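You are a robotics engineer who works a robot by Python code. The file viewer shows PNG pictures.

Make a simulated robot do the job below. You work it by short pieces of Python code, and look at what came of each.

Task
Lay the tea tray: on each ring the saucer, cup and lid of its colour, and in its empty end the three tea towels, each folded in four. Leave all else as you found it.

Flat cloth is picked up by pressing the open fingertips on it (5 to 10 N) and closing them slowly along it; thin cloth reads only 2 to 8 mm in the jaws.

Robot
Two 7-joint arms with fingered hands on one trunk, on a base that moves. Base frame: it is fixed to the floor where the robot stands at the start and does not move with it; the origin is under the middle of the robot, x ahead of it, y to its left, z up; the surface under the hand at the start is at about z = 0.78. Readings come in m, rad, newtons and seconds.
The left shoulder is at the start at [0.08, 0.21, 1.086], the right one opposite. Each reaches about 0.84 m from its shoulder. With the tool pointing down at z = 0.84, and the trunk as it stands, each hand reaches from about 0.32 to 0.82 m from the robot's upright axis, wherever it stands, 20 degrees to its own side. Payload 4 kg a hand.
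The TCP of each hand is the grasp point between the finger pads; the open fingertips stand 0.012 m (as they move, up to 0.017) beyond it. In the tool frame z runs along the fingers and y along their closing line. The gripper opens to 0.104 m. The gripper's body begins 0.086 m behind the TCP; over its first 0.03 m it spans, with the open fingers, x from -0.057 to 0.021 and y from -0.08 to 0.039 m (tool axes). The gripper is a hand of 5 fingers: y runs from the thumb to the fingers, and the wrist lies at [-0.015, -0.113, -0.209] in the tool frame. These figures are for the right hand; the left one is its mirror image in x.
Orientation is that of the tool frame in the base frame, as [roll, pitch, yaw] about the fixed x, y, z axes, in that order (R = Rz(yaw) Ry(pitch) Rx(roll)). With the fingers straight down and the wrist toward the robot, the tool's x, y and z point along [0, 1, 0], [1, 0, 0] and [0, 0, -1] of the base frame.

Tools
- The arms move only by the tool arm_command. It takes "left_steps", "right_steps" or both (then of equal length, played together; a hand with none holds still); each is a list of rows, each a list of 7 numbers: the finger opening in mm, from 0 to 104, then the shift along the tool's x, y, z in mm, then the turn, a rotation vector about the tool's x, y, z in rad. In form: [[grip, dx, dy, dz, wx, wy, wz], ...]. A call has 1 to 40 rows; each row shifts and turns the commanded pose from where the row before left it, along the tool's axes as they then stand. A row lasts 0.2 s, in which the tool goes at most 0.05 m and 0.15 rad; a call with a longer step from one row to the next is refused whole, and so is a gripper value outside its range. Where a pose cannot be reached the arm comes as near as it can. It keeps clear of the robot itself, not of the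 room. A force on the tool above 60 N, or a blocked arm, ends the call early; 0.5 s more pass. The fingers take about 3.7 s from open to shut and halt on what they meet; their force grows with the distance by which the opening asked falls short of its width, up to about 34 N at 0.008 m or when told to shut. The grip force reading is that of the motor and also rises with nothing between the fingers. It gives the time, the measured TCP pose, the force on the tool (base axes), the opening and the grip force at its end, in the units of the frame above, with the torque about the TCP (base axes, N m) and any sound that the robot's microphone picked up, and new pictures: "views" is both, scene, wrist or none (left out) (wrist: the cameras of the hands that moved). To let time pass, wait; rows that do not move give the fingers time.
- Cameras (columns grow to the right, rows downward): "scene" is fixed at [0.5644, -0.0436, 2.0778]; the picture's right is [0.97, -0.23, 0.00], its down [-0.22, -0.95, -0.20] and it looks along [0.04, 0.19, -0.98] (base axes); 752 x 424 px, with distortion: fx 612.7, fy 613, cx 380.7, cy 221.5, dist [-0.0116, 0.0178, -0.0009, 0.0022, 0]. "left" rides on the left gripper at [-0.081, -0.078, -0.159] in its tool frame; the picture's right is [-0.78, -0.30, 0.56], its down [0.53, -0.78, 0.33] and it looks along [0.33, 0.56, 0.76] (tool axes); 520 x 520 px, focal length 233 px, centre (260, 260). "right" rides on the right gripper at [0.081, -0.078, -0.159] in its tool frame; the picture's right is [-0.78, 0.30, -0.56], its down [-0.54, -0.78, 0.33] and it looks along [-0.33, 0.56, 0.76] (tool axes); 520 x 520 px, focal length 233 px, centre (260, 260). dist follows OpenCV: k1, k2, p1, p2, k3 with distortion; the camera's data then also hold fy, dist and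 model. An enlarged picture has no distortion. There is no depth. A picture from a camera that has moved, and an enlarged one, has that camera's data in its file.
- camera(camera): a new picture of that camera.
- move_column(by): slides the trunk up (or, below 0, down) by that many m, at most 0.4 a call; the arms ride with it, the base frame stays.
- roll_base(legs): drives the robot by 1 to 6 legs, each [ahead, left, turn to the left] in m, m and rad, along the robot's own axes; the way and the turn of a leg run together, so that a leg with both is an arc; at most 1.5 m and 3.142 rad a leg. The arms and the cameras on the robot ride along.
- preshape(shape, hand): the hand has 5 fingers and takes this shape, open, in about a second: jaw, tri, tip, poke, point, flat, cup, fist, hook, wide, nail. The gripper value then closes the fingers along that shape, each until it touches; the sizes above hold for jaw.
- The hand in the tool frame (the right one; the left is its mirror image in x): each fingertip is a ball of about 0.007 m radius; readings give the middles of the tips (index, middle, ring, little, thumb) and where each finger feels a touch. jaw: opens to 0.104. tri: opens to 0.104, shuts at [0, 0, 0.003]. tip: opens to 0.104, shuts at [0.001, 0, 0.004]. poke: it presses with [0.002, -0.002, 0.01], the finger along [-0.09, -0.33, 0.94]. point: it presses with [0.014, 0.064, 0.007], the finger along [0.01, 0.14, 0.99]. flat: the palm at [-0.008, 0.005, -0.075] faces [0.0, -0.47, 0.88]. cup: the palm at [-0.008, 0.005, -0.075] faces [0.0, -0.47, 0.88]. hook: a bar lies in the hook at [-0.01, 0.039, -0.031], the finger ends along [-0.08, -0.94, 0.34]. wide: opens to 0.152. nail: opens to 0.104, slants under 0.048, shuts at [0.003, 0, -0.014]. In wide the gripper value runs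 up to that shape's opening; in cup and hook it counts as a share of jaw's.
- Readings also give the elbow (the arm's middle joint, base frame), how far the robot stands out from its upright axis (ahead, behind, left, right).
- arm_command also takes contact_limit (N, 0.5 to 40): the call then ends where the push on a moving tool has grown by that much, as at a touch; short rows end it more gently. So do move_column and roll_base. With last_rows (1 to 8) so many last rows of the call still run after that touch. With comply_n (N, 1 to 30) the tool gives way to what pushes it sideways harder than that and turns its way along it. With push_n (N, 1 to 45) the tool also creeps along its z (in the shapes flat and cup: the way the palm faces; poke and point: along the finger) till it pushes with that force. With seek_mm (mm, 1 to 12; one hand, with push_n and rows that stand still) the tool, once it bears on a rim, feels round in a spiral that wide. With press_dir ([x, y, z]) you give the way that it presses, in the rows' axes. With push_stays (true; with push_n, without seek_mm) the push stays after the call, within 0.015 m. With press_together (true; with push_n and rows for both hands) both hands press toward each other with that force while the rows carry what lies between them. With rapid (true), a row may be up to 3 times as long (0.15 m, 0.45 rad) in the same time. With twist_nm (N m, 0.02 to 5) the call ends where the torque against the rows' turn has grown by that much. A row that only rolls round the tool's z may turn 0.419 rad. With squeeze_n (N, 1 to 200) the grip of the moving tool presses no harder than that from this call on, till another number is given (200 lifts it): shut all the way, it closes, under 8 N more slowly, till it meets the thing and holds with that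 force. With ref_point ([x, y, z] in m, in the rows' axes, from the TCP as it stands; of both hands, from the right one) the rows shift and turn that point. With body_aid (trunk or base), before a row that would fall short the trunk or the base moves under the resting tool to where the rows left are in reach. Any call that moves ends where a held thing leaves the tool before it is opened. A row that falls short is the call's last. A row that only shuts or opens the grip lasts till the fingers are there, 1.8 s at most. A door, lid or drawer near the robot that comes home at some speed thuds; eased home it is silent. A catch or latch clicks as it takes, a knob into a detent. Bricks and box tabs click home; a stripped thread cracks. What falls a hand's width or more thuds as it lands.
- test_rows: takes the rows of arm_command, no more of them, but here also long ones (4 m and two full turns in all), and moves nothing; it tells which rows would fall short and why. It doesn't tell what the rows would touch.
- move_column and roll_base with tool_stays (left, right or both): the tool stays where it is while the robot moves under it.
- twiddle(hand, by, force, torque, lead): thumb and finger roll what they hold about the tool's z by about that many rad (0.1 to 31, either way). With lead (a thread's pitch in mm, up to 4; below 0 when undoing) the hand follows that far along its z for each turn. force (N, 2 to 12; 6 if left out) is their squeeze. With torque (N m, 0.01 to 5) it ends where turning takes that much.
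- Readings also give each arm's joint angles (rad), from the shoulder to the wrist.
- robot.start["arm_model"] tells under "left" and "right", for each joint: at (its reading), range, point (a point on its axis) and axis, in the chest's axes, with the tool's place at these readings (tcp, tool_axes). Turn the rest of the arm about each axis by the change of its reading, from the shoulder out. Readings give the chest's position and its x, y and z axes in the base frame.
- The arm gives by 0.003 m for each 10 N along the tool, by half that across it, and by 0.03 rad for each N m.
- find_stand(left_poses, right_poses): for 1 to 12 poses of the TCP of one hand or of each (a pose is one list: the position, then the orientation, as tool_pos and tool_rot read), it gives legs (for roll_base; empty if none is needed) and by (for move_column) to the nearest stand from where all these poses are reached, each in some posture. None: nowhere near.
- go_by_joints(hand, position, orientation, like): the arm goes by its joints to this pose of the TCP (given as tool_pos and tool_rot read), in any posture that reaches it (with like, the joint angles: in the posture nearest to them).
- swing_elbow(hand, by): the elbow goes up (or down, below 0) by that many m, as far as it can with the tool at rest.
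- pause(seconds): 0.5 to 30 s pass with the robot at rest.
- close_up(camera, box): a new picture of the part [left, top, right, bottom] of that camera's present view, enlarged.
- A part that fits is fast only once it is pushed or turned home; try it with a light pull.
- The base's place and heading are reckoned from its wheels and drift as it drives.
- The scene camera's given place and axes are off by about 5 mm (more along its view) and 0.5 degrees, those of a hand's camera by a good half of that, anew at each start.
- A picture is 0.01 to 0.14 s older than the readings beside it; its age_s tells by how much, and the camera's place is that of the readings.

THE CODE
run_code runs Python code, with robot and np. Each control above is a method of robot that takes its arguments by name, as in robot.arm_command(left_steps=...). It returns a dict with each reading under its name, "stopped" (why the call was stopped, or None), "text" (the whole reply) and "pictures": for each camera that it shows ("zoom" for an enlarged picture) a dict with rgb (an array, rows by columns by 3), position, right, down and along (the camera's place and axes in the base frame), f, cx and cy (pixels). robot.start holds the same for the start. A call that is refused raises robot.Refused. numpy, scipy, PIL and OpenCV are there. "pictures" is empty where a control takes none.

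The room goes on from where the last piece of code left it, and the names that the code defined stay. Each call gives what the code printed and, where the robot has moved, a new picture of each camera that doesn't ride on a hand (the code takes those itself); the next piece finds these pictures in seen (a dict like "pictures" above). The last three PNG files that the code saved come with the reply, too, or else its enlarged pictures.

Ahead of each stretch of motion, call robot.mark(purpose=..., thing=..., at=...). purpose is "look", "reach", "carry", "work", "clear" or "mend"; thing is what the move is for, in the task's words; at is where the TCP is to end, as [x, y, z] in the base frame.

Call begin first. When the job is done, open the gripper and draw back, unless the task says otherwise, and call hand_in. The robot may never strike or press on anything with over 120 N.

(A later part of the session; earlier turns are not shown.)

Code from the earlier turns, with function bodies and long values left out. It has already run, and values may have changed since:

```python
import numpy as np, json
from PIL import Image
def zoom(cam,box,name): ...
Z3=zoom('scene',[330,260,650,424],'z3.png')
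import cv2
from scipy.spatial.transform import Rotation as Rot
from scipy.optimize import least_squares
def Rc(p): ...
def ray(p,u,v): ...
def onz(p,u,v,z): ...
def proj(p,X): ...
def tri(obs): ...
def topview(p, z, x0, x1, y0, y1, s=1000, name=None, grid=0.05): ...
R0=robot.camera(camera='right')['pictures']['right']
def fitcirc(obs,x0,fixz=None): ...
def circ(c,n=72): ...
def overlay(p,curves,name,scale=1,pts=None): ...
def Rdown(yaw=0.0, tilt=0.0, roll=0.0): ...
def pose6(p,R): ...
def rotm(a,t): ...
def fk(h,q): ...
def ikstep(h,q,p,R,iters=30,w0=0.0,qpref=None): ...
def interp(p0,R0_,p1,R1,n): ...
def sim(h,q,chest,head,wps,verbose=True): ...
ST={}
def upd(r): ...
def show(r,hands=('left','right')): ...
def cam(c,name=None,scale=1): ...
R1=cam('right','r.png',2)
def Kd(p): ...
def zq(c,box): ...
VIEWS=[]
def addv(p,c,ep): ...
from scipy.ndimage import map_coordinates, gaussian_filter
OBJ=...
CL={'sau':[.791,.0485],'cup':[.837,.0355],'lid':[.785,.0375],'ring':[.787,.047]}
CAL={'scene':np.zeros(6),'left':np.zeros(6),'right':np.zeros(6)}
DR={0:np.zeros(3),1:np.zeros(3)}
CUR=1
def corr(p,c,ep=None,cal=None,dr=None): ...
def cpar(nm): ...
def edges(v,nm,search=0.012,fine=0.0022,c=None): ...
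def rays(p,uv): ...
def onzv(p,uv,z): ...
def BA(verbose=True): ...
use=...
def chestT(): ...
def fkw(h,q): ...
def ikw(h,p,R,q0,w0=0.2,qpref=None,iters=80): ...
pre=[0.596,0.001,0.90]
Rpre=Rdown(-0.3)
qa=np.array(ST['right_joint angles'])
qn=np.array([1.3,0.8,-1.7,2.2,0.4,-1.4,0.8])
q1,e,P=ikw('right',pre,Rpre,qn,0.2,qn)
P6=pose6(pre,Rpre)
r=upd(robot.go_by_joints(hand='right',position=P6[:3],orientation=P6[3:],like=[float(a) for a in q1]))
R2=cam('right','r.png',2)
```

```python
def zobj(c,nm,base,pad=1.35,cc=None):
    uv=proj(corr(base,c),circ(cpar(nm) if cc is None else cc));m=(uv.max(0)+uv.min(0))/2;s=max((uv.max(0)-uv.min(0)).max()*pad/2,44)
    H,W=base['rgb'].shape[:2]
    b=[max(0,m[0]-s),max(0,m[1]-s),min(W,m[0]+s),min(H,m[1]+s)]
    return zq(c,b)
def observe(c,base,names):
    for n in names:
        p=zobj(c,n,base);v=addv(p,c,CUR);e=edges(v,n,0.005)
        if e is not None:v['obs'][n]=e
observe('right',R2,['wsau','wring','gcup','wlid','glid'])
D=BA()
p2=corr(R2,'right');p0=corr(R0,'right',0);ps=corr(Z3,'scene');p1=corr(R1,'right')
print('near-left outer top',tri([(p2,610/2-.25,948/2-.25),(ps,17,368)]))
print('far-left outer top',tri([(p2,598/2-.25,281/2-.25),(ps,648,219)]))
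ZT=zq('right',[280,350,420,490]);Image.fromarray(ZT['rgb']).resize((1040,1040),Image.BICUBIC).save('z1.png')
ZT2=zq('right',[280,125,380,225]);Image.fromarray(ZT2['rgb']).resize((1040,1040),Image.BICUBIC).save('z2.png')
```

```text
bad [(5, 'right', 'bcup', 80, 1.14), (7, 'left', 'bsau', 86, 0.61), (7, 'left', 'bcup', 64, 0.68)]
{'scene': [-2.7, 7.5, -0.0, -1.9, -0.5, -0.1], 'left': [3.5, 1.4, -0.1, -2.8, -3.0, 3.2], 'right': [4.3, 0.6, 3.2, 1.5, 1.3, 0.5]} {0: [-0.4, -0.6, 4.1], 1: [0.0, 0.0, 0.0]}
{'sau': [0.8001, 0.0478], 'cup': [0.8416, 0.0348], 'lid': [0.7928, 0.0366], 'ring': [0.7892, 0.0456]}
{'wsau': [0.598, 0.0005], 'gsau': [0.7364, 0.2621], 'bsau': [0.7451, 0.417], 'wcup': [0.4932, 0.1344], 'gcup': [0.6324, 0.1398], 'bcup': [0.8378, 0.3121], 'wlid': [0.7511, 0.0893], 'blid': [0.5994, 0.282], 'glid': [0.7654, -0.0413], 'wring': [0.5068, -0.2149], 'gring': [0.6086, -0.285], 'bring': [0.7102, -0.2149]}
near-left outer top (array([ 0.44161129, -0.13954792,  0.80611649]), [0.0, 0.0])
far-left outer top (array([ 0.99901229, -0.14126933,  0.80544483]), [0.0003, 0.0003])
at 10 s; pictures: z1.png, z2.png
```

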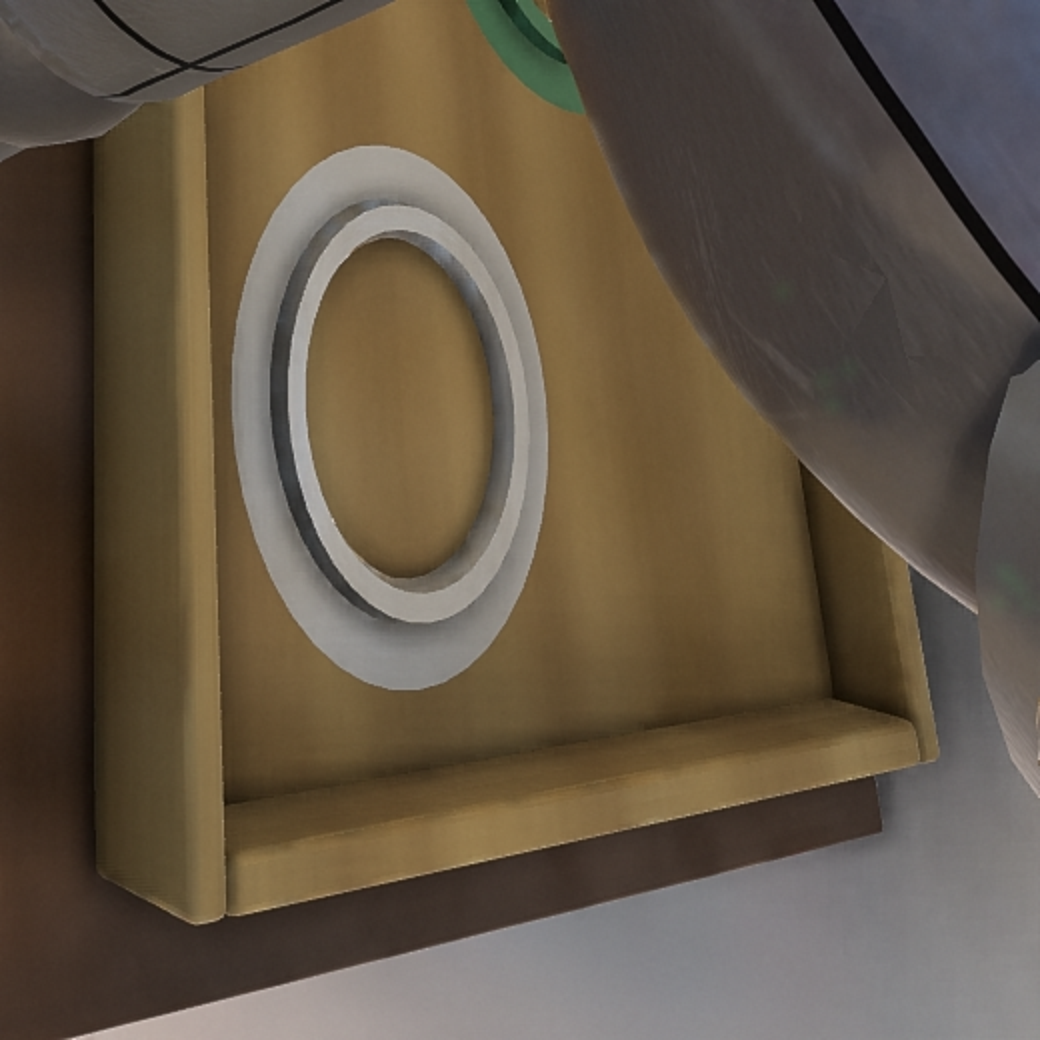

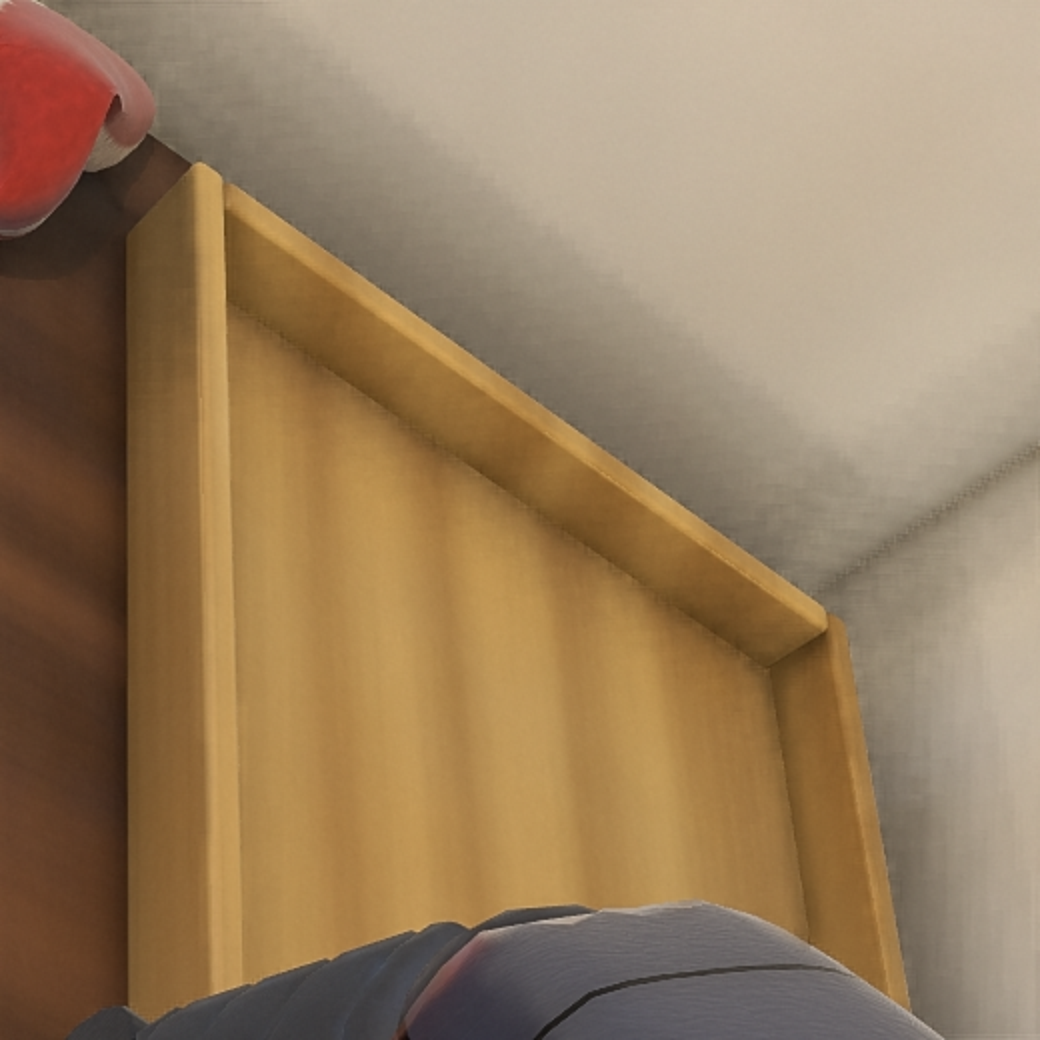

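```python
pT=corr(ZT,'right');pT2=corr(ZT2,'right')
h=lambda u,v:(u/2-.25,v/2-.25)
def vert(p,uv,xy):
    o,r=ray(p,*uv);t=((np.array(xy)-o[:2])@r[:2])/(r[:2]@r[:2]);return o+r*t
print('table z at tray corner',vert(pT,h(98,872),[.4416,-.1395]),vert(pT2,h(127,236),[.999,-.1412]))
for nm,p,uv,z in [('near in left',pT,(226,852),.806),('near in right',pT,(910,718),.806),('near right floor',pT,(832,698),.789),('far in left',pT2,(226,212),.806),('far in right',pT2,(826,630),.806),('far right floor',pT2,(769,668),.789),('tbl corner',pT,(882,832),.781)]:
    print(nm,onz(p,*h(*uv),z).round(4))
print('divider',onz(ps,398,290,.8).round(4),onz(ps,432,418,.8).round(4))
print('ring inner',fitcirc([(pT,[h(306,400),h(385,238),h(517,420),h(425,592)])],[.507,-.215,.794,.028],fixz=.794))
print('ring outer',fitcirc([(pT,[h(289,400),h(395,205),h(528,430),h(425,622)])],[.507,-.215,.794,.028],fixz=.794))
```

```text
table z at tray corner [ 0.44195941 -0.13965388  0.78555984] [ 0.99908294 -0.14104257  0.78305493]
near in left [ 0.449  -0.1482  0.806 ]
near in right [ 0.4494 -0.3489  0.806 ]
near right floor [ 0.449  -0.3492  0.789 ]
far in left [ 0.9885 -0.1481  0.806 ]
far in right [ 0.9892 -0.348   0.806 ]
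far right floor [ 0.9899 -0.3491  0.789 ]
tbl corner [ 0.4211 -0.3742  0.781 ]
divider [ 0.7743 -0.1505  0.8   ] [ 0.7746 -0.2584  0.8   ]
ring inner (array([ 0.50634633, -0.21384207,  0.794     ,  0.02994475]), np.float64(0.00038300361454882484))
ring outer (array([ 0.50684591, -0.21327253,  0.794     ,  0.03443153]), np.float64(0.00022075364712950685))
at 10 s; pictures: none, as the robot has not moved
```

```python
GR={'left':104.,'right':104.}
def cur(h): return np.array(ST[h+'_tool_pos']),Rot.from_euler('xyz',ST[h+'_tool_rot']).as_matrix()
def torows(h,poses,start=None):
    p,R=cur(h) if start is None else start;rows=[]
    for q,Q,g in poses:
        rows.append([float(np.clip(g,0,152))]+[float(a) for a in R.T@(q-p)*1e3]+[float(a) for a in Rot.from_matrix(R.T@Q).as_rotvec()]);p,R=q,Q
    return rows
def dense(h,wps,blend=0.04,start=None):
    # wps: (pos,R or None,grip or None); corners rounded by quadratic blends
    p,R=cur(h) if start is None else start;P=[p];Rs=[R];G=[GR[h]]
    for w in wps:
        P.append(np.array(w[0],float));Rs.append(Rs[-1] if len(w)<2 or w[1] is None else w[1]);G.append(G[-1] if len(w)<3 or w[2] is None else w[2])
    n=len(P)-1;U=np.linspace(0,n,n*100+1);P=np.array(P)
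    def lin(u):
        i=min(int(u),n-1);return P[i]+(P[i+1]-P[i])*(u-i)
    X=np.array([lin(u) for u in U])
    for i in range(1,n):
        la=np.linalg.norm(P[i]-P[i-1]);lb=np.linalg.norm(P[i+1]-P[i])
        if min(la,lb)<1e-4 or blend<=0:continue
        a=min(.49,blend/la);b=min(.49,blend/lb);A=lin(i-a);B=lin(i+b)
        m=(U>i-a)&(U<i+b);t=np.where(U[m]<i,.5*(U[m]-i+a)/a,.5+.5*(U[m]-i)/b)[:,None]
        X[m]=(1-t)**2*A+2*t*(1-t)*P[i]+t*t*B
    rv=[Rot.from_matrix(Rs[i].T@Rs[i+1]).as_rotvec() for i in range(n)]
    def at(u):
        i=min(int(u),n-1);f=u-i
        return np.array([np.interp(u,U,X[:,k]) for k in range(3)]),Rs[i]@Rot.from_rotvec(rv[i]*f).as_matrix(),G[i]+(G[i+1]-G[i])*f
    dl=np.linalg.norm(np.diff(X,axis=0),axis=1);da=np.repeat([np.linalg.norm(r)/100 for r in rv],100)
    return U,dl,da,at
def timing(U,dl,da,v,w,acc,v0,v1):
    ds=np.maximum(np.maximum(dl,da*v/w),1e-7);S=np.r_[0,np.cumsum(ds)];m=(S[1:]+S[:-1])/2
    sp=np.minimum(v,np.minimum(np.sqrt(v0**2+2*acc*m),np.sqrt(v1**2+2*acc*(S[-1]-m))))
    T=np.r_[0,np.cumsum(ds/sp)];n=max(1,int(np.ceil(T[-1])));return np.interp(np.arange(1,n+1)*T[-1]/n,T,U)
def plan(h,wps,v=0.047,w=0.14,acc=0.012,v0=0.008,v1=0.004,blend=0.04,start=None):
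    U,dl,da,at=dense(h,wps,blend,start);return [at(u) for u in timing(U,dl,da,v,w,acc,v0,v1)]
def run(P,quiet=False,test=True,**kw):
    a={h+'_steps':torows(h,ps) for h,ps in P.items()}
    if test:
        t=robot.test_rows(**a)['text']
        if not t.startswith('every row is in reach'): print('NOT MOVED:',t);raise RuntimeError('reach')
    r=upd(robot.arm_command(**a,**kw))
    for h,ps in P.items():GR[h]=ps[-1][2]
    if not quiet:show(r,list(P))
    return r
def go(h,wps,pk={},extra=[],**kw):
    ps=plan(h,wps,**pk)
    for g in extra: ps.append((ps[-1][0],ps[-1][1],g))
    return run({h:ps},**kw)
def grip(h,g,n=1,**kw):
    r=upd(robot.arm_command(**{h+'_steps':[[g,0,0,0,0,0,0]]*n},**kw));GR[h]=g;show(r,[h]);print(' tips',r[h+'_fingertips']);return r
r=go('right',[([0.598,0.0005,0.87],Rpre),([0.598,0.0005,0.801],)])
R3=cam('right','r.png',2);print(r['text'])
```

```text
t 11.3 stopped None
 right pos [0.5977, 0.0, 0.8004] rot [-3.14, 0.0, 1.267] F [0.8, 0.4, 0.6] gap 0.1020 gf 0.1 elb [0.289, -0.201, 0.945] q [1.524, 0.712, -2.086, 2.173, 0.04, -1.436, 1.103]
 right joints allow a turn about the tool's z of: [0.873, -1.047]
time: 11.3
left_tool_pos: [0.62, 0.5718, 1.0133]
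left_tool_rot: [-3.14, 0.002, 1.574]
left_contact_force: [1.0, 1.4, -0.4]
left_wrist_torque: [-0.22, 0.27, -0.09]
left_finger_gap: 0.1038
left_grasp_force: 0.1
left_shape: jaw
left_fingertips: [[-0.0054, 0.0585, 0.0031], [0.0111, 0.0593, 0.004], [0.0275, 0.0598, 0.0], [0.0429, 0.0577, -0.0195], [-0.0002, -0.059, 0.0017]]
left_joint angles: [1.463, 1.115, -0.969, 2.066, 1.148, -1.677, 0.291]
left_elbow: [0.305, 0.688, 1.023]
right_tool_pos: [0.5977, 0.0, 0.8004]
right_tool_rot: [-3.14, 0.0, 1.267]
right_contact_force: [0.8, 0.4, 0.6]
right_wrist_torque: [0.01, -0.04, 0.09]
right_finger_gap: 0.102
right_grasp_force: 0.1
right_shape: tri
right_fingertips: [[0.0074, 0.0589, 0.0029], [-0.0085, 0.0593, 0.0046], [-0.0253, -0.0074, -0.0558], [-0.0358, -0.0077, -0.061], [0.0005, -0.0594, 0.0017]]
right_joint angles: [1.524, 0.712, -2.086, 2.173, 0.04, -1.436, 1.103]
right_elbow: [0.289, -0.201, 0.945]
right joints allow a turn about the tool's z of: [0.873, -1.047]
trunk travel left (down, up): [-0.54, 0.3]
robot x, y, heading: [0.214, 0.2133, 0.006]
stands out: [0.48, 0.27, 0.54, 0.49]
chest position: [0.2169, 0.2135, 1.1656]
chest axes: [[1.0, 0.0048, -0.0015], [-0.0048, 1.0, -0.0004], [0.0015, 0.0004, 1.0]]
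at 11 s; pictures: scene, r.png
```

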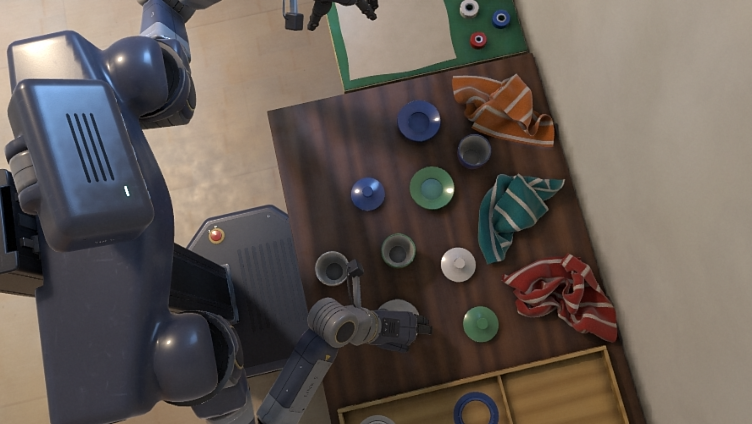

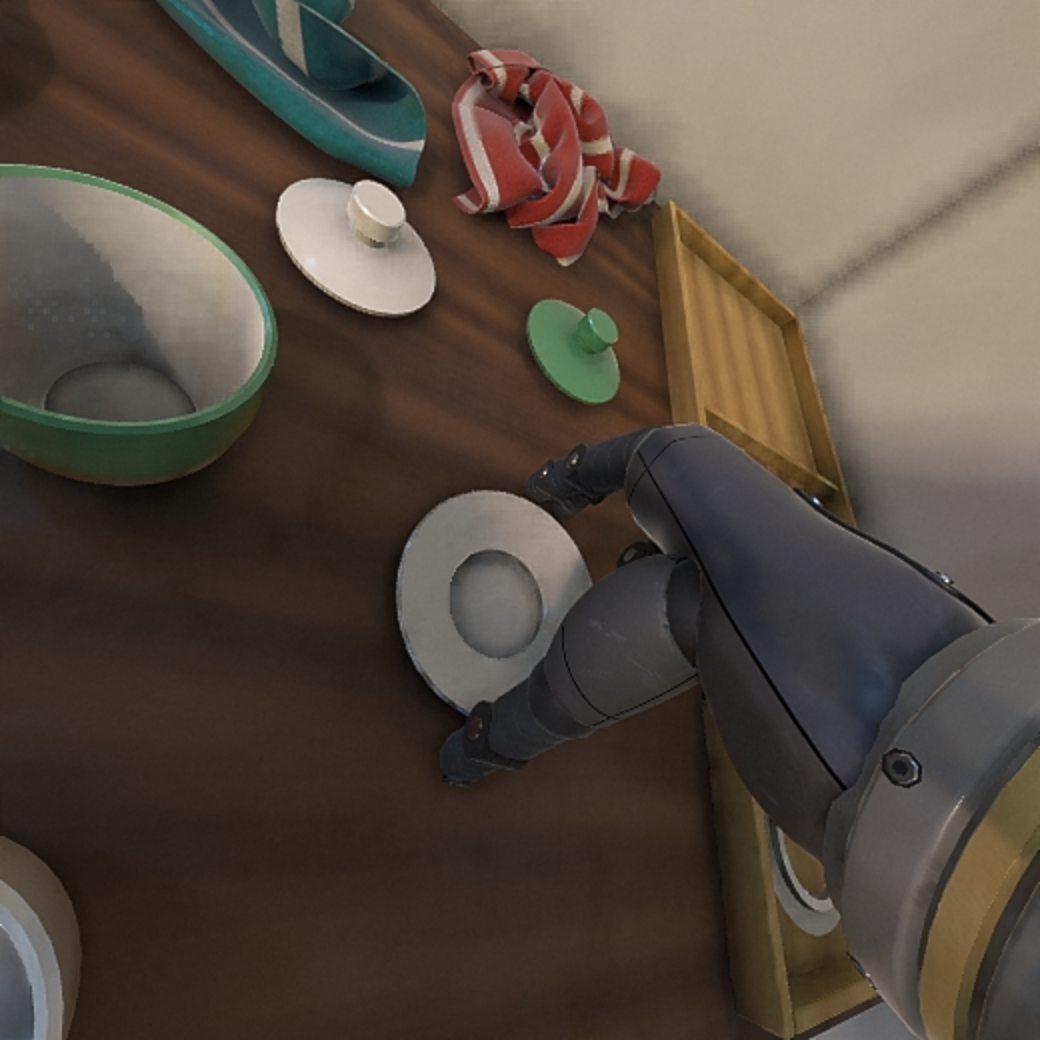

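```python
observe('right',R3,['wsau','wlid','glid'])
D=BA()
r=grip('right',0,squeeze_n=12)
print(r['text'])
R4=cam('right');Zs=zobj('right','wsau',R4);Image.fromarray(Zs['rgb']).resize((1040,1040),Image.BICUBIC).save('z1.png')
```

```text
bad [(5, 'right', 'gsau', 90, 0.52), (5, 'right', 'bcup', 80, 1.07), (7, 'left', 'bsau', 86, 0.61), (7, 'left', 'bcup', 64, 0.66), (18, 'right', 'wlid', 80, 0.62)]
{'scene': [-2.4, 7.2, -0.4, -2.6, -0.9, 0.2], 'left': [3.3, 1.3, -0.1, -2.7, -2.9, 3.0], 'right': [4.4, -0.2, 3.1, 1.1, 1.5, 0.3]} {0: [-0.3, -0.4, 3.9], 1: [0.0, 0.0, 0.0]}
{'sau': [0.8003, 0.0478], 'cup': [0.8418, 0.0348], 'lid': [0.793, 0.0367], 'ring': [0.7895, 0.0456]}
{'wsau': [0.5977, 0.0006], 'gsau': [0.7361, 0.262], 'bsau': [0.7448, 0.4169], 'wcup': [0.493, 0.1345], 'gcup': [0.632, 0.1399], 'bcup': [0.8375, 0.312], 'wlid': [0.7508, 0.0893], 'blid': [0.5992, 0.282], 'glid': [0.765, -0.0412], 'wring': [0.5064, -0.2145], 'gring': [0.6081, -0.285], 'bring': [0.7098, -0.2148]}
t 12.8 stopped None
 right pos [0.5974, 0.0001, 0.8015] rot [-3.14, 0.0, 1.267] F [0.2, 0.5, 2.3] gap 0.0849 gf 12.1 elb [0.29, -0.201, 0.945] q [1.522, 0.712, -2.08, 2.175, 0.044, -1.442, 1.101]
 left_mean force: [0.96, 1.35, -0.47]
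 right_mean force: [0.48, 0.47, 1.15]
 right_touch: [[0.0086, 0.0466, 0.0045], [-0.0079, 0.0461, 0.0049], None, None, [0.0005, -0.0459, 0.0037]]
 right joints allow a turn about the tool's z of: [0.873, -1.047]
 tips [[0.0087, 0.0504, 0.0041], [-0.0086, 0.05, 0.0041], [-0.0252, -0.0075, -0.0605], [-0.036, -0.0085, -0.0659], [0.0, -0.051, 0.0031]]
time: 12.8
left_tool_pos: [0.6199, 0.5718, 1.0133]
left_tool_rot: [-3.14, 0.002, 1.574]
left_contact_force: [0.7, 1.4, -0.4]
left_mean force: [0.96, 1.35, -0.47]
left_wrist_torque: [-0.21, 0.23, -0.08]
left_finger_gap: 0.1038
left_grasp_force: 0.0
left_shape: jaw
left_fingertips: [[-0.0054, 0.0585, 0.0031], [0.0111, 0.0593, 0.004], [0.0275, 0.0598, 0.0], [0.0429, 0.0577, -0.0195], [-0.0002, -0.059, 0.0017]]
left_joint angles: [1.463, 1.115, -0.969, 2.066, 1.148, -1.676, 0.291]
left_elbow: [0.305, 0.688, 1.023]
right_tool_pos: [0.5974, 0.0001, 0.8015]
right_tool_rot: [-3.14, 0.0, 1.267]
right_contact_force: [0.2, 0.5, 2.3]
right_mean force: [0.48, 0.47, 1.15]
right_wrist_torque: [0.05, -0.01, 0.09]
right_finger_gap: 0.0849
right_grasp_force: 12.1
right_shape: tri
right_fingertips: [[0.0087, 0.0504, 0.0041], [-0.0086, 0.05, 0.0041], [-0.0252, -0.0075, -0.0605], [-0.036, -0.0085, -0.0659], [0.0, -0.051, 0.0031]]
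right_touch: [[0.0086, 0.0466, 0.0045], [-0.0079, 0.0461, 0.0049], -, -, [0.0005, -0.0459, 0.0037]]
right_joint angles: [1.522, 0.712, -2.08, 2.175, 0.044, -1.442, 1.101]
right_elbow: [0.29, -0.201, 0.945]
right joints allow a turn about the tool's z of: [0.873, -1.047]
trunk travel left (down, up): [-0.54, 0.3]
robot x, y, heading: [0.2139, 0.2134, 0.006]
stands out: [0.48, 0.27, 0.54, 0.49]
chest position: [0.2167, 0.2135, 1.1656]
chest axes: [[1.0, 0.0048, -0.0013], [-0.0048, 1.0, -0.0005], [0.0013, 0.0005, 1.0]]
at 13 s; pictures: scene, z1.png
```

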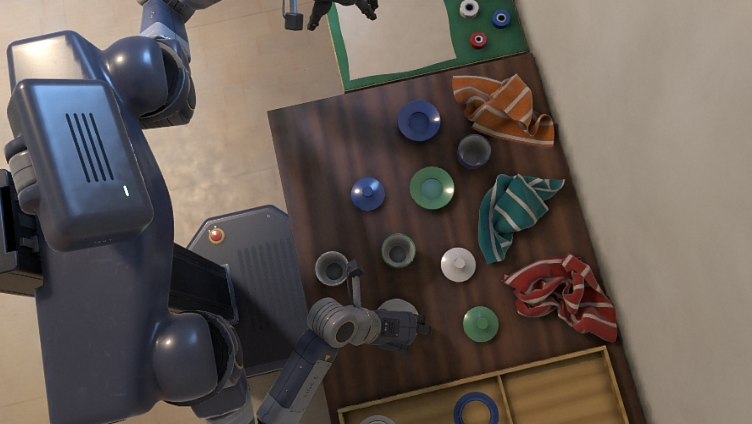

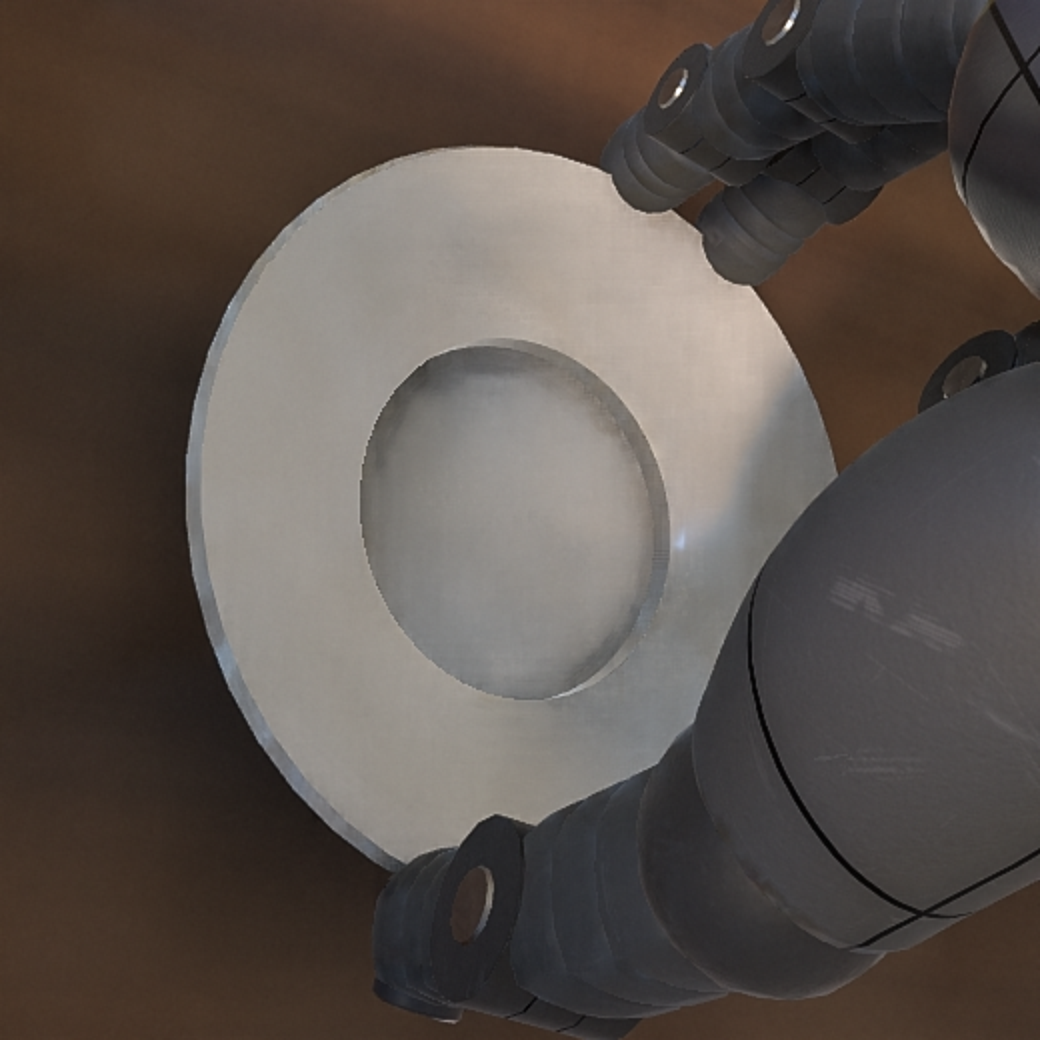

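```python
def inhand(nm,zt,r0,save='z1.png',search=0.004):
    # centre of a held round rim, in the tool frame; zt = its depth along the tool's z
    p,R=cur('right');c=p+R@[0,0,zt];cc=[c[0],c[1],c[2],r0]
    base=cam('right');Z=zobj('right',nm,base,cc=cc);v=dict(p=Z,cam='right',ep=CUR,obs={});e=edges(v,nm,search,c=cc);pc=corr(Z,'right')
    def res(q):
        X=onzv(pc,e,q[2]);return np.hypot(X[:,0]-q[0],X[:,1]-q[1])-r0
    s=least_squares(res,cc[:3],loss='cauchy',f_scale=3e-4,x_scale=1e-3)
    print(nm,'held at',s.x.round(4),'tool',(R.T@(s.x-p)*1e3).round(1),'med res mm',round(np.median(np.abs(s.fun))*1e3,2),len(e))
    if save:overlay(pc,[circ([*s.x,r0])],save,2)
    return s.x,base
robot.mark(purpose='carry',thing='white saucer',at=[0.5064,-0.2145,0.807])
Rw=Rdown(-0.85);p0_,_=cur('right')
r=go('right',[([p0_[0],p0_[1],0.865],),([0.5064,-0.2145,0.865],Rw),([0.5064,-0.2145,0.828],)],pk=dict(v=0.04,acc=0.008,v0=0.005,blend=0.035))
X,b=inhand('wsau',0.0015,0.0478);Image.fromarray(b['rgb']).resize((1040,1040),Image.BICUBIC).save('r.png')
```

```text
t 13.9 stopped stopped in row 4 (right hand): the held thing left the tool; the commanded pose is now the measured one
 right pos [0.5947, -0.0045, 0.8498] rot [-3.14, -0.002, 1.267] F [0.0, 0.5, -1.4] gap 0.0447 gf 0.1 elb [0.303, -0.198, 0.942] q [1.447, 0.71, -1.883, 2.285, 0.148, -1.604, 1.016]
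 right joints allow a turn about the tool's z of: [0.524, -4.363]
 stopped in row 4 (right hand): the held thing left the tool; the commanded pose is now the measured one
Traceback (most recent call last):
  File "code21", line 8, in inhand
    s=least_squares(res,cc[:3],loss='cauchy',f_scale=3e-4,x_scale=1e-3)
  File "code21", line 7, in res
    X=onzv(pc,e,q[2]);return np.hypot(X[:,0]-q[0],X[:,1]-q[1])-r0
  File "code14", line 40, in onzv
    r=rays(p,uv);o=np.array(p['position']);return o+r*((z-o[2])/r[:,2])[:,None]
  File "code14", line 38, in rays
    K,d=Kd(p);n=cv2.undistortPoints(uv.reshape(-1,1,2).astype(float),K,d)[:,0];return np.c_[n,np.ones(len(n))]@Rc(p)
                                    ^^^^^^^^^^
AttributeError: 'NoneType' object has no attribute 'reshape'
at 14 s; pictures: scene, 071_zoom.png
```

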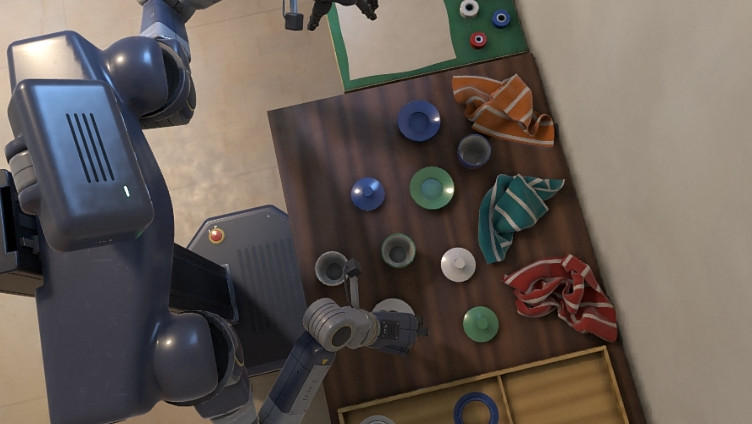

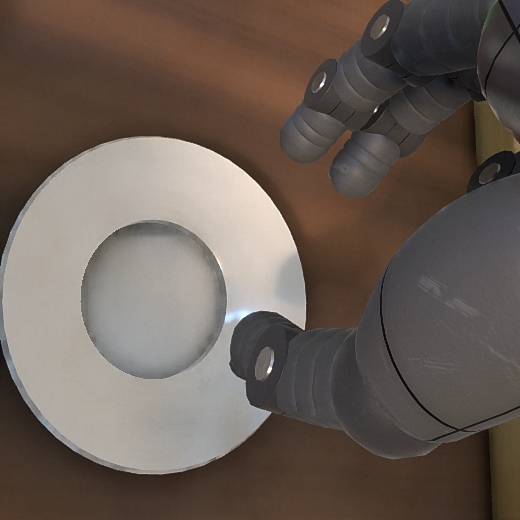

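```python
def locate(nm,base=None,search=0.012,z=None,r0=None,save=None,c='right',free=False):
    cc=cpar(nm)
    if z is not None:cc[2]=z
    if r0 is not None:cc[3]=r0
    base=cam(c) if base is None else base
    Z=zobj(c,nm,base,pad=1.5,cc=cc);v=dict(p=Z,cam=c,ep=CUR,obs={});e=edges(v,nm,search,c=cc);pc=corr(Z,c)
    if e is None: print(nm,'not found');return None
    def res(q):
        X=onzv(pc,e,q[2] if free else cc[2]);return np.r_[np.hypot(X[:,0]-q[0],X[:,1]-q[1])-cc[3],1e-4*(q[2]-cc[2])]
    s=least_squares(res,cc[:3],loss='cauchy',f_scale=3e-4,x_scale=1e-3)
    print(nm,'at',s.x.round(4),'med res mm',round(np.median(np.abs(s.fun))*1e3,2),len(e))
    if save:overlay(pc,[circ([*s.x,cc[3]])],save,2)
    return s.x
X=locate('wsau',save='z1.png');X2=locate('wsau',free=True)
```

```text
wsau at [0.5888 0.0046 0.8003] med res mm 0.1 59
wsau at [0.5888 0.0044 0.7995] med res mm 0.06 59
at 15 s; pictures: z1.png
```

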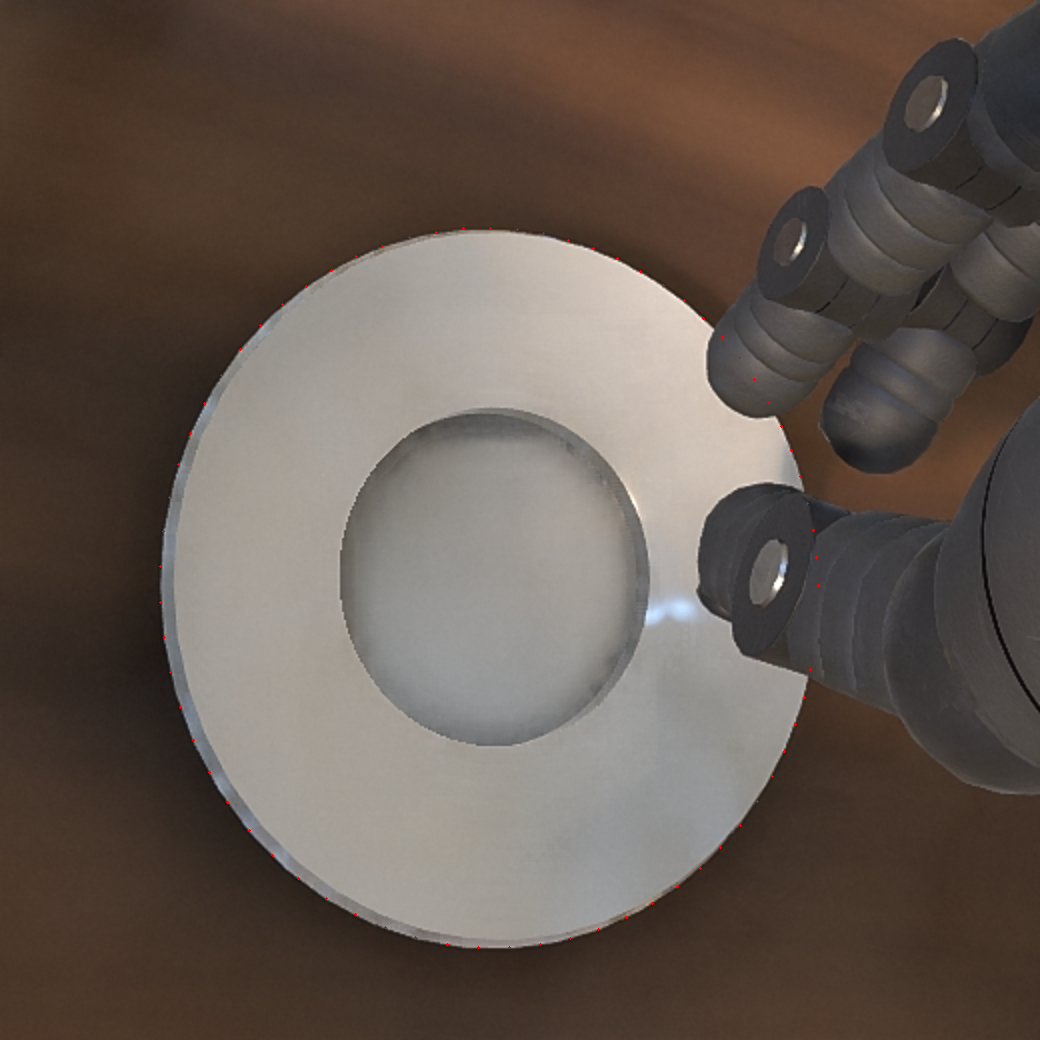

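```python
robot.mark(purpose='mend',thing='white saucer',at=[0.5888,0.0045,0.7955])
GR['right']=104.
p,R=cur('right')
ps=[(p+(np.array([0.5888,0.0045,0.83])-p)*(k+1)/2,Rpre,104.) for k in range(2)]
ps+=[(ps[-1][0],Rpre,104.)]*2
r=run({'right':ps})
if r['right_finger_gap']<0.1: r=grip('right',104)
print(r['right_finger_gap'])
```

```text
t 16.2 stopped None
 right pos [0.5892, 0.0047, 0.8296] rot [-3.14, 0.0, 1.267] F [-0.1, 0.2, -0.4] gap 0.0972 gf 0.0 elb [0.296, -0.197, 0.941] q [1.485, 0.698, -2.009, 2.258, 0.07, -1.553, 1.072]
 left_mean force: [0.95, 1.25, -0.46]
 right_mean force: [0.03, 0.3, -0.33]
 right joints allow a turn about the tool's z of: [0.698, -4.363]
t 16.6 stopped None
 right pos [0.5892, 0.0047, 0.8297] rot [-3.14, 0.0, 1.267] F [-0.1, 0.2, -0.3] gap 0.0975 gf 0.1 elb [0.296, -0.197, 0.941] q [1.485, 0.698, -2.009, 2.26, 0.07, -1.555, 1.072]
 left_mean force: [0.95, 1.28, -0.43]
 right_mean force: [-0.08, 0.22, -0.29]
 right joints allow a turn about the tool's z of: [0.698, -4.363]
 tips [[0.0087, 0.0582, 0.0031], [-0.0082, 0.0578, 0.0041], [-0.0242, -0.0067, -0.056], [-0.0366, -0.0071, -0.0618], [0.0, -0.0596, 0.002]]
0.0975
at 17 s; pictures: scene
```

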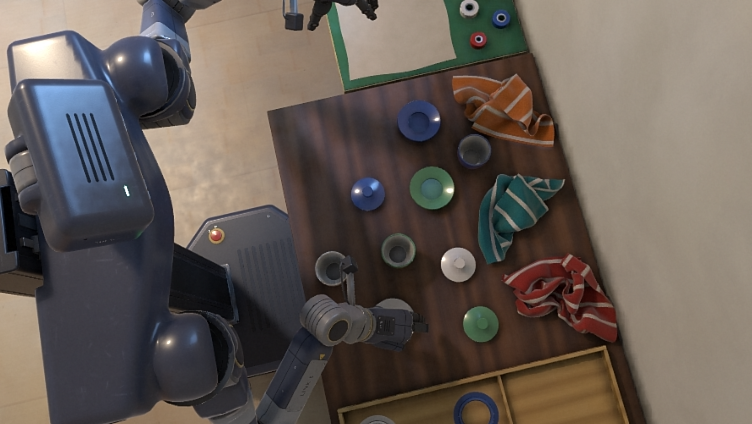

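```python
R_=Rpre
c=np.array([0.5888,0.0045,0.7952])+R_@[0,0.0007,0]
r=go('right',[(c,R_)],pk=dict(v=0.02))
r=grip('right',0,squeeze_n=12)
```

```text
t 19.7 stopped None
 right pos [0.5889, 0.0041, 0.7948] rot [-3.14, 0.002, 1.276] F [-0.4, 1.1, 0.4] gap 0.0975 gf 0.0 elb [0.284, -0.203, 0.947] q [1.552, 0.719, -2.15, 2.183, 0.009, -1.424, 1.127]
 right joints allow a turn about the tool's z of: [0.698, -1.047]
t 21.2 stopped None
 right pos [0.5889, 0.0042, 0.7951] rot [-3.14, 0.0, 1.276] F [-0.2, 1.0, 0.4] gap 0.0861 gf 12.4 elb [0.284, -0.203, 0.947] q [1.553, 0.717, -2.149, 2.183, 0.01, -1.424, 1.127]
 left_mean force: [1.0, 1.24, -0.37]
 right_mean force: [-0.29, 1.11, 0.39]
 right_touch: [[0.0091, 0.0481, 0.0002], [-0.0069, 0.0482, -0.0002], None, None, [0.0002, -0.0462, 0.0]]
 right joints allow a turn about the tool's z of: [0.698, -1.047]
 tips [[0.0091, 0.0529, 0.0035], [-0.0086, 0.0489, 0.0045], [-0.0247, -0.007, -0.0604], [-0.0365, -0.0083, -0.0669], [-0.0005, -0.0513, 0.0029]]
at 21 s; pictures: scene
```

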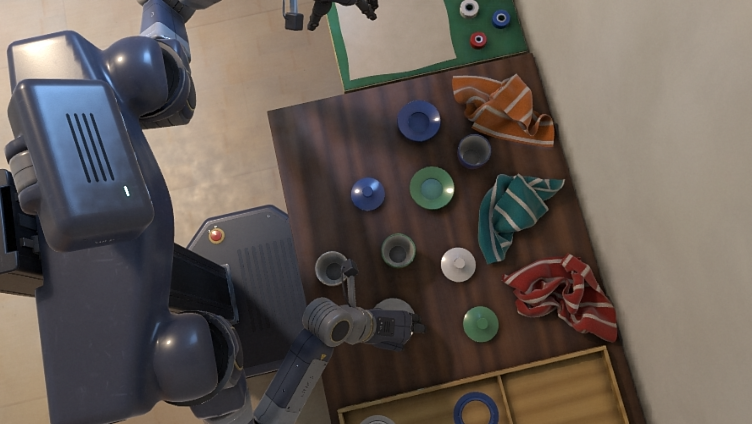

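```python
robot.mark(purpose='carry',thing='white saucer',at=[0.5064,-0.2145,0.801])
p0_,_=cur('right')
r=go('right',[([p0_[0],p0_[1],0.86],),([0.5064,-0.2145,0.86],Rw),([0.5064,-0.2145,0.822],)],pk=dict(v=0.04,acc=0.007,v0=0.004,blend=0.035))
if not r['stopped']:
    X,b=inhand('wsau',-0.005,0.0478);Image.fromarray(b['rgb']).resize((1040,1040),Image.BICUBIC).save('r.png')
```

```text
t 24.3 stopped None
 right pos [0.5064, -0.2142, 0.8221] rot [-3.14, 0.0, 0.721] F [0.0, 0.3, -0.8] gap 0.0858 gf 11.6 elb [0.217, -0.285, 1.2] q [1.794, 1.639, -2.323, 2.22, 0.325, -0.99, 1.866]
 right_touch: [[0.009, 0.0487, 0.0004], [-0.0068, 0.0477, -0.0007], None, None, [0.0003, -0.046, 0.0002]]
 right joints allow a turn about the tool's z of: [1.745, -0.349]
wsau held at [ 0.5069 -0.2137  0.8272] tool [ 0.6 -0.1 -5.1] med res mm 0.24 53
at 24 s; pictures: scene, z1.png, r.png
```

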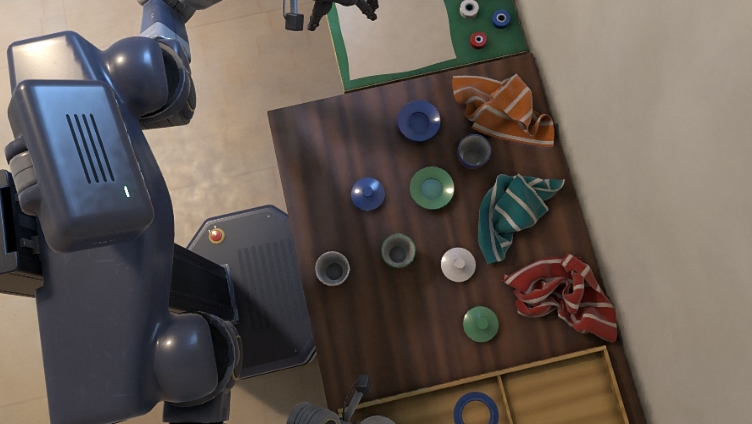

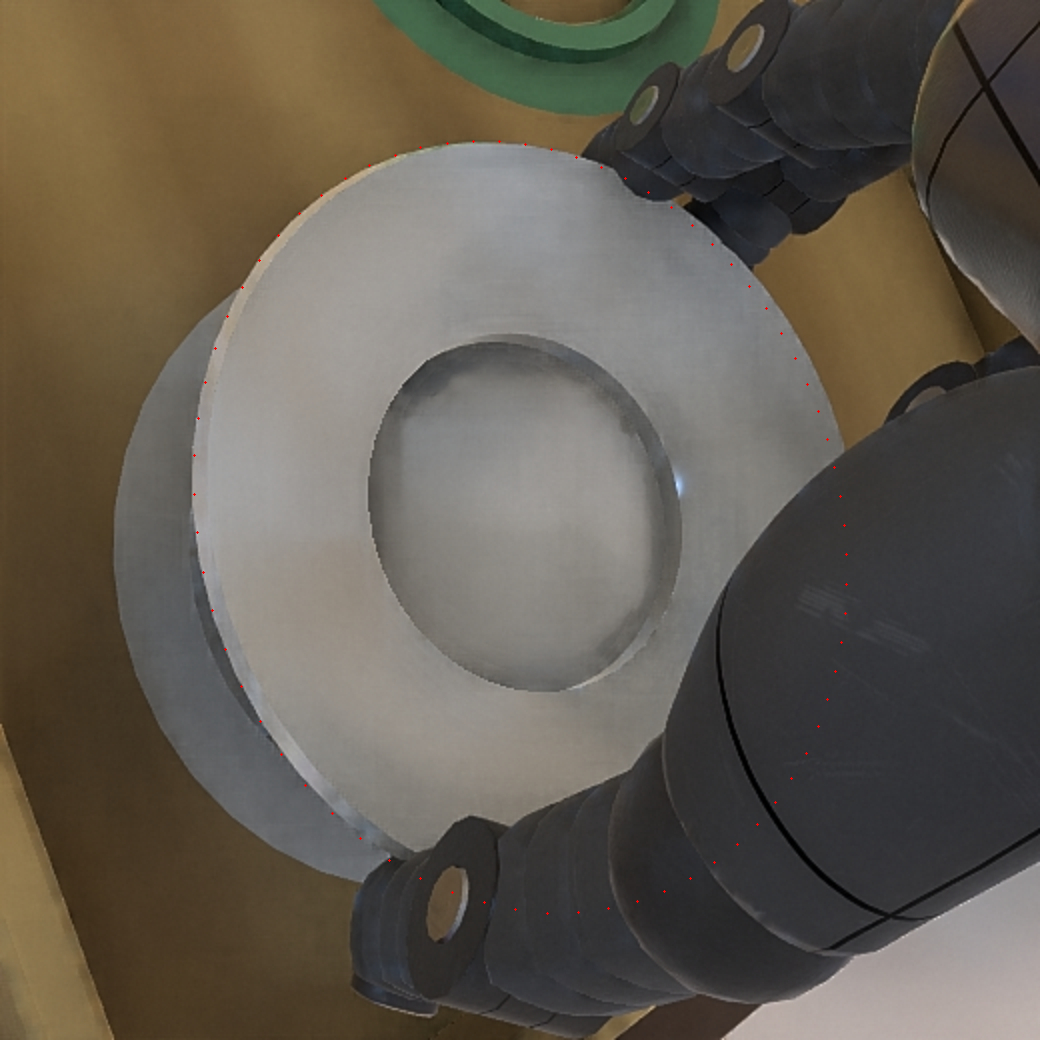

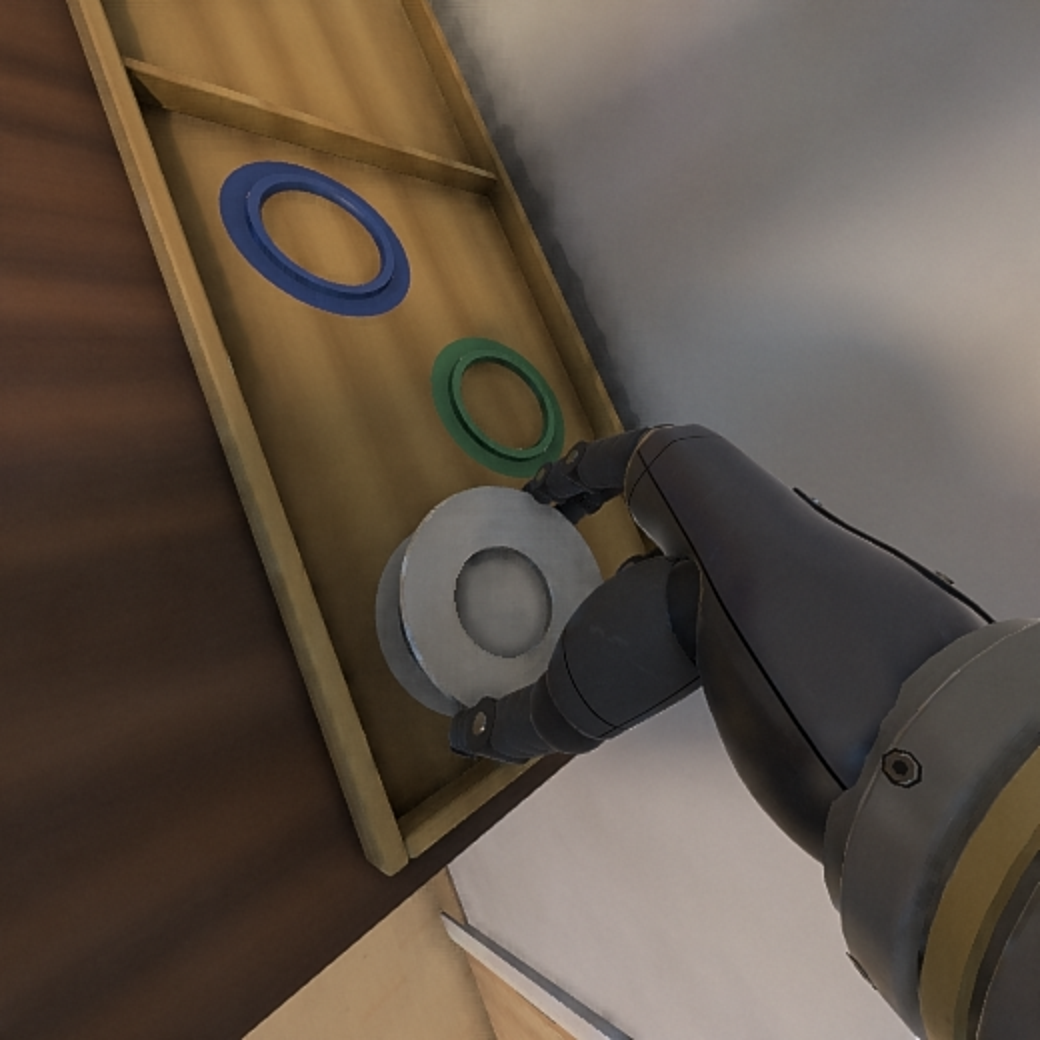

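```python
observe('right',b,['bring','gring']);D=BA()
pb=corr(b,'right')
for uv in [(445,915),(630,1035),(450,868),(500,1035)]:
    o,d=ray(pb,uv[0]/2,uv[1]/2);print(uv,'z0',(o+d*(-o[2]/d[2])).round(3),'wall',(o+d*((-0.385-o[1])/d[1])).round(3))
print(ST['stands out'],ST['robot x, y, heading'])
zoom('right',[190,400,350,520],'z2.png');
def tiltfit(nm,zt,r0,save='z1.png',search=0.004):
    p,R=cur('right');c=p+R@[0,0,zt];cc=[c[0],c[1],c[2],r0]
    base=cam('right');Z=zobj('right',nm,base,cc=cc);pc=corr(Z,'right');v=dict(p=Z,cam='right',ep=CUR,obs={});e=edges(v,nm,search,fine=0.004,c=cc)
    if e is None: print('no edges');return None
    d=rays(pc,e);o=pc['position']
    def res(q):
        n=np.array([q[3],q[4],1.]);t=((q[:3]-o)@n)/(d@n);X=o+d*t[:,None];return np.r_[np.linalg.norm(X-q[:3],axis=1)-r0,2e-3*q[3:],0.1*(q[2]-cc[2])]
    s=least_squares(res,[*cc[:3],0,0],loss='cauchy',f_scale=3e-4,x_scale=[1e-3]*3+[.02]*2);q=s.x
    print(nm,'held at',q[:3].round(4),'normal',q[3:].round(3),'tool',(R.T@(q[:3]-p)*1e3).round(1),(R.T@[q[3],q[4],1]).round(3),'res',round(np.median(np.abs(s.fun))*1e3,2),len(e))
    C=circ([*q[:3],r0]);C[:,2]-=(C[:,:2]-q[:2])@q[3:]
    if save:overlay(pc,[C],save,2)
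    return q
q=tiltfit('wsau',-0.005,0.0478)
```

```text
bad [(5, 'right', 'gsau', 90, 0.55), (5, 'right', 'bcup', 80, 1.04), (7, 'left', 'bsau', 86, 0.61), (7, 'left', 'bcup', 64, 0.63), (18, 'right', 'wlid', 80, 0.62)]
{'scene': [-2.3, 6.3, -1.0, -3.1, -0.2, -0.3], 'left': [2.7, 1.0, -0.6, -2.3, -3.8, 3.1], 'right': [5.0, -1.1, 2.7, 1.8, 1.5, 0.7]} {0: [-0.6, -0.4, 4.0], 1: [0.0, 0.0, 0.0]}
{'sau': [0.8002, 0.0478], 'cup': [0.8417, 0.0348], 'lid': [0.7929, 0.0367], 'ring': [0.7898, 0.0457]}
{'wsau': [0.598, -0.0004], 'gsau': [0.7366, 0.261], 'bsau': [0.7455, 0.4158], 'wcup': [0.4933, 0.1336], 'gcup': [0.6324, 0.1389], 'bcup': [0.8381, 0.3109], 'wlid': [0.7511, 0.0882], 'blid': [0.5997, 0.281], 'glid': [0.7653, -0.0425], 'wring': [0.5064, -0.2154], 'gring': [0.6081, -0.2859], 'bring': [0.7099, -0.216]}
(445, 915) z0 [-0.016 -0.383  0.   ] wall [-0.019 -0.385 -0.007]
(630, 1035) z0 [-0.475 -0.651  0.   ] wall [ 0.006 -0.385  0.477]
(450, 868) z0 [ 0.045 -0.421  0.   ] wall [ 0.099 -0.385  0.112]
(500, 1035) z0 [-0.248 -0.401  0.   ] wall [-0.206 -0.385  0.054]
[0.48, 0.27, 0.54, 0.56] [0.214, 0.2134, 0.006]
z2.png {'position': [0.5155, -0.1026, 0.981], 'right': [-0.388, -0.735, 0.5561], 'down': [-0.9146, 0.2324, -0.3309], 'along': [0.1139, -0.637, -0.7624], 'f': 756.6, 'cx': 227.5, 'cy': -325.0, 'age_s': 0.036} (520, 520, 3)
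wsau held at [ 0.5067 -0.2153  0.8273] normal [0.036 0.043] tool [-0.5  1.  -5.2] [ 0.055 -0.01  -1.   ] res 0.06 62
at 24 s; pictures: z2.png, z1.png
```

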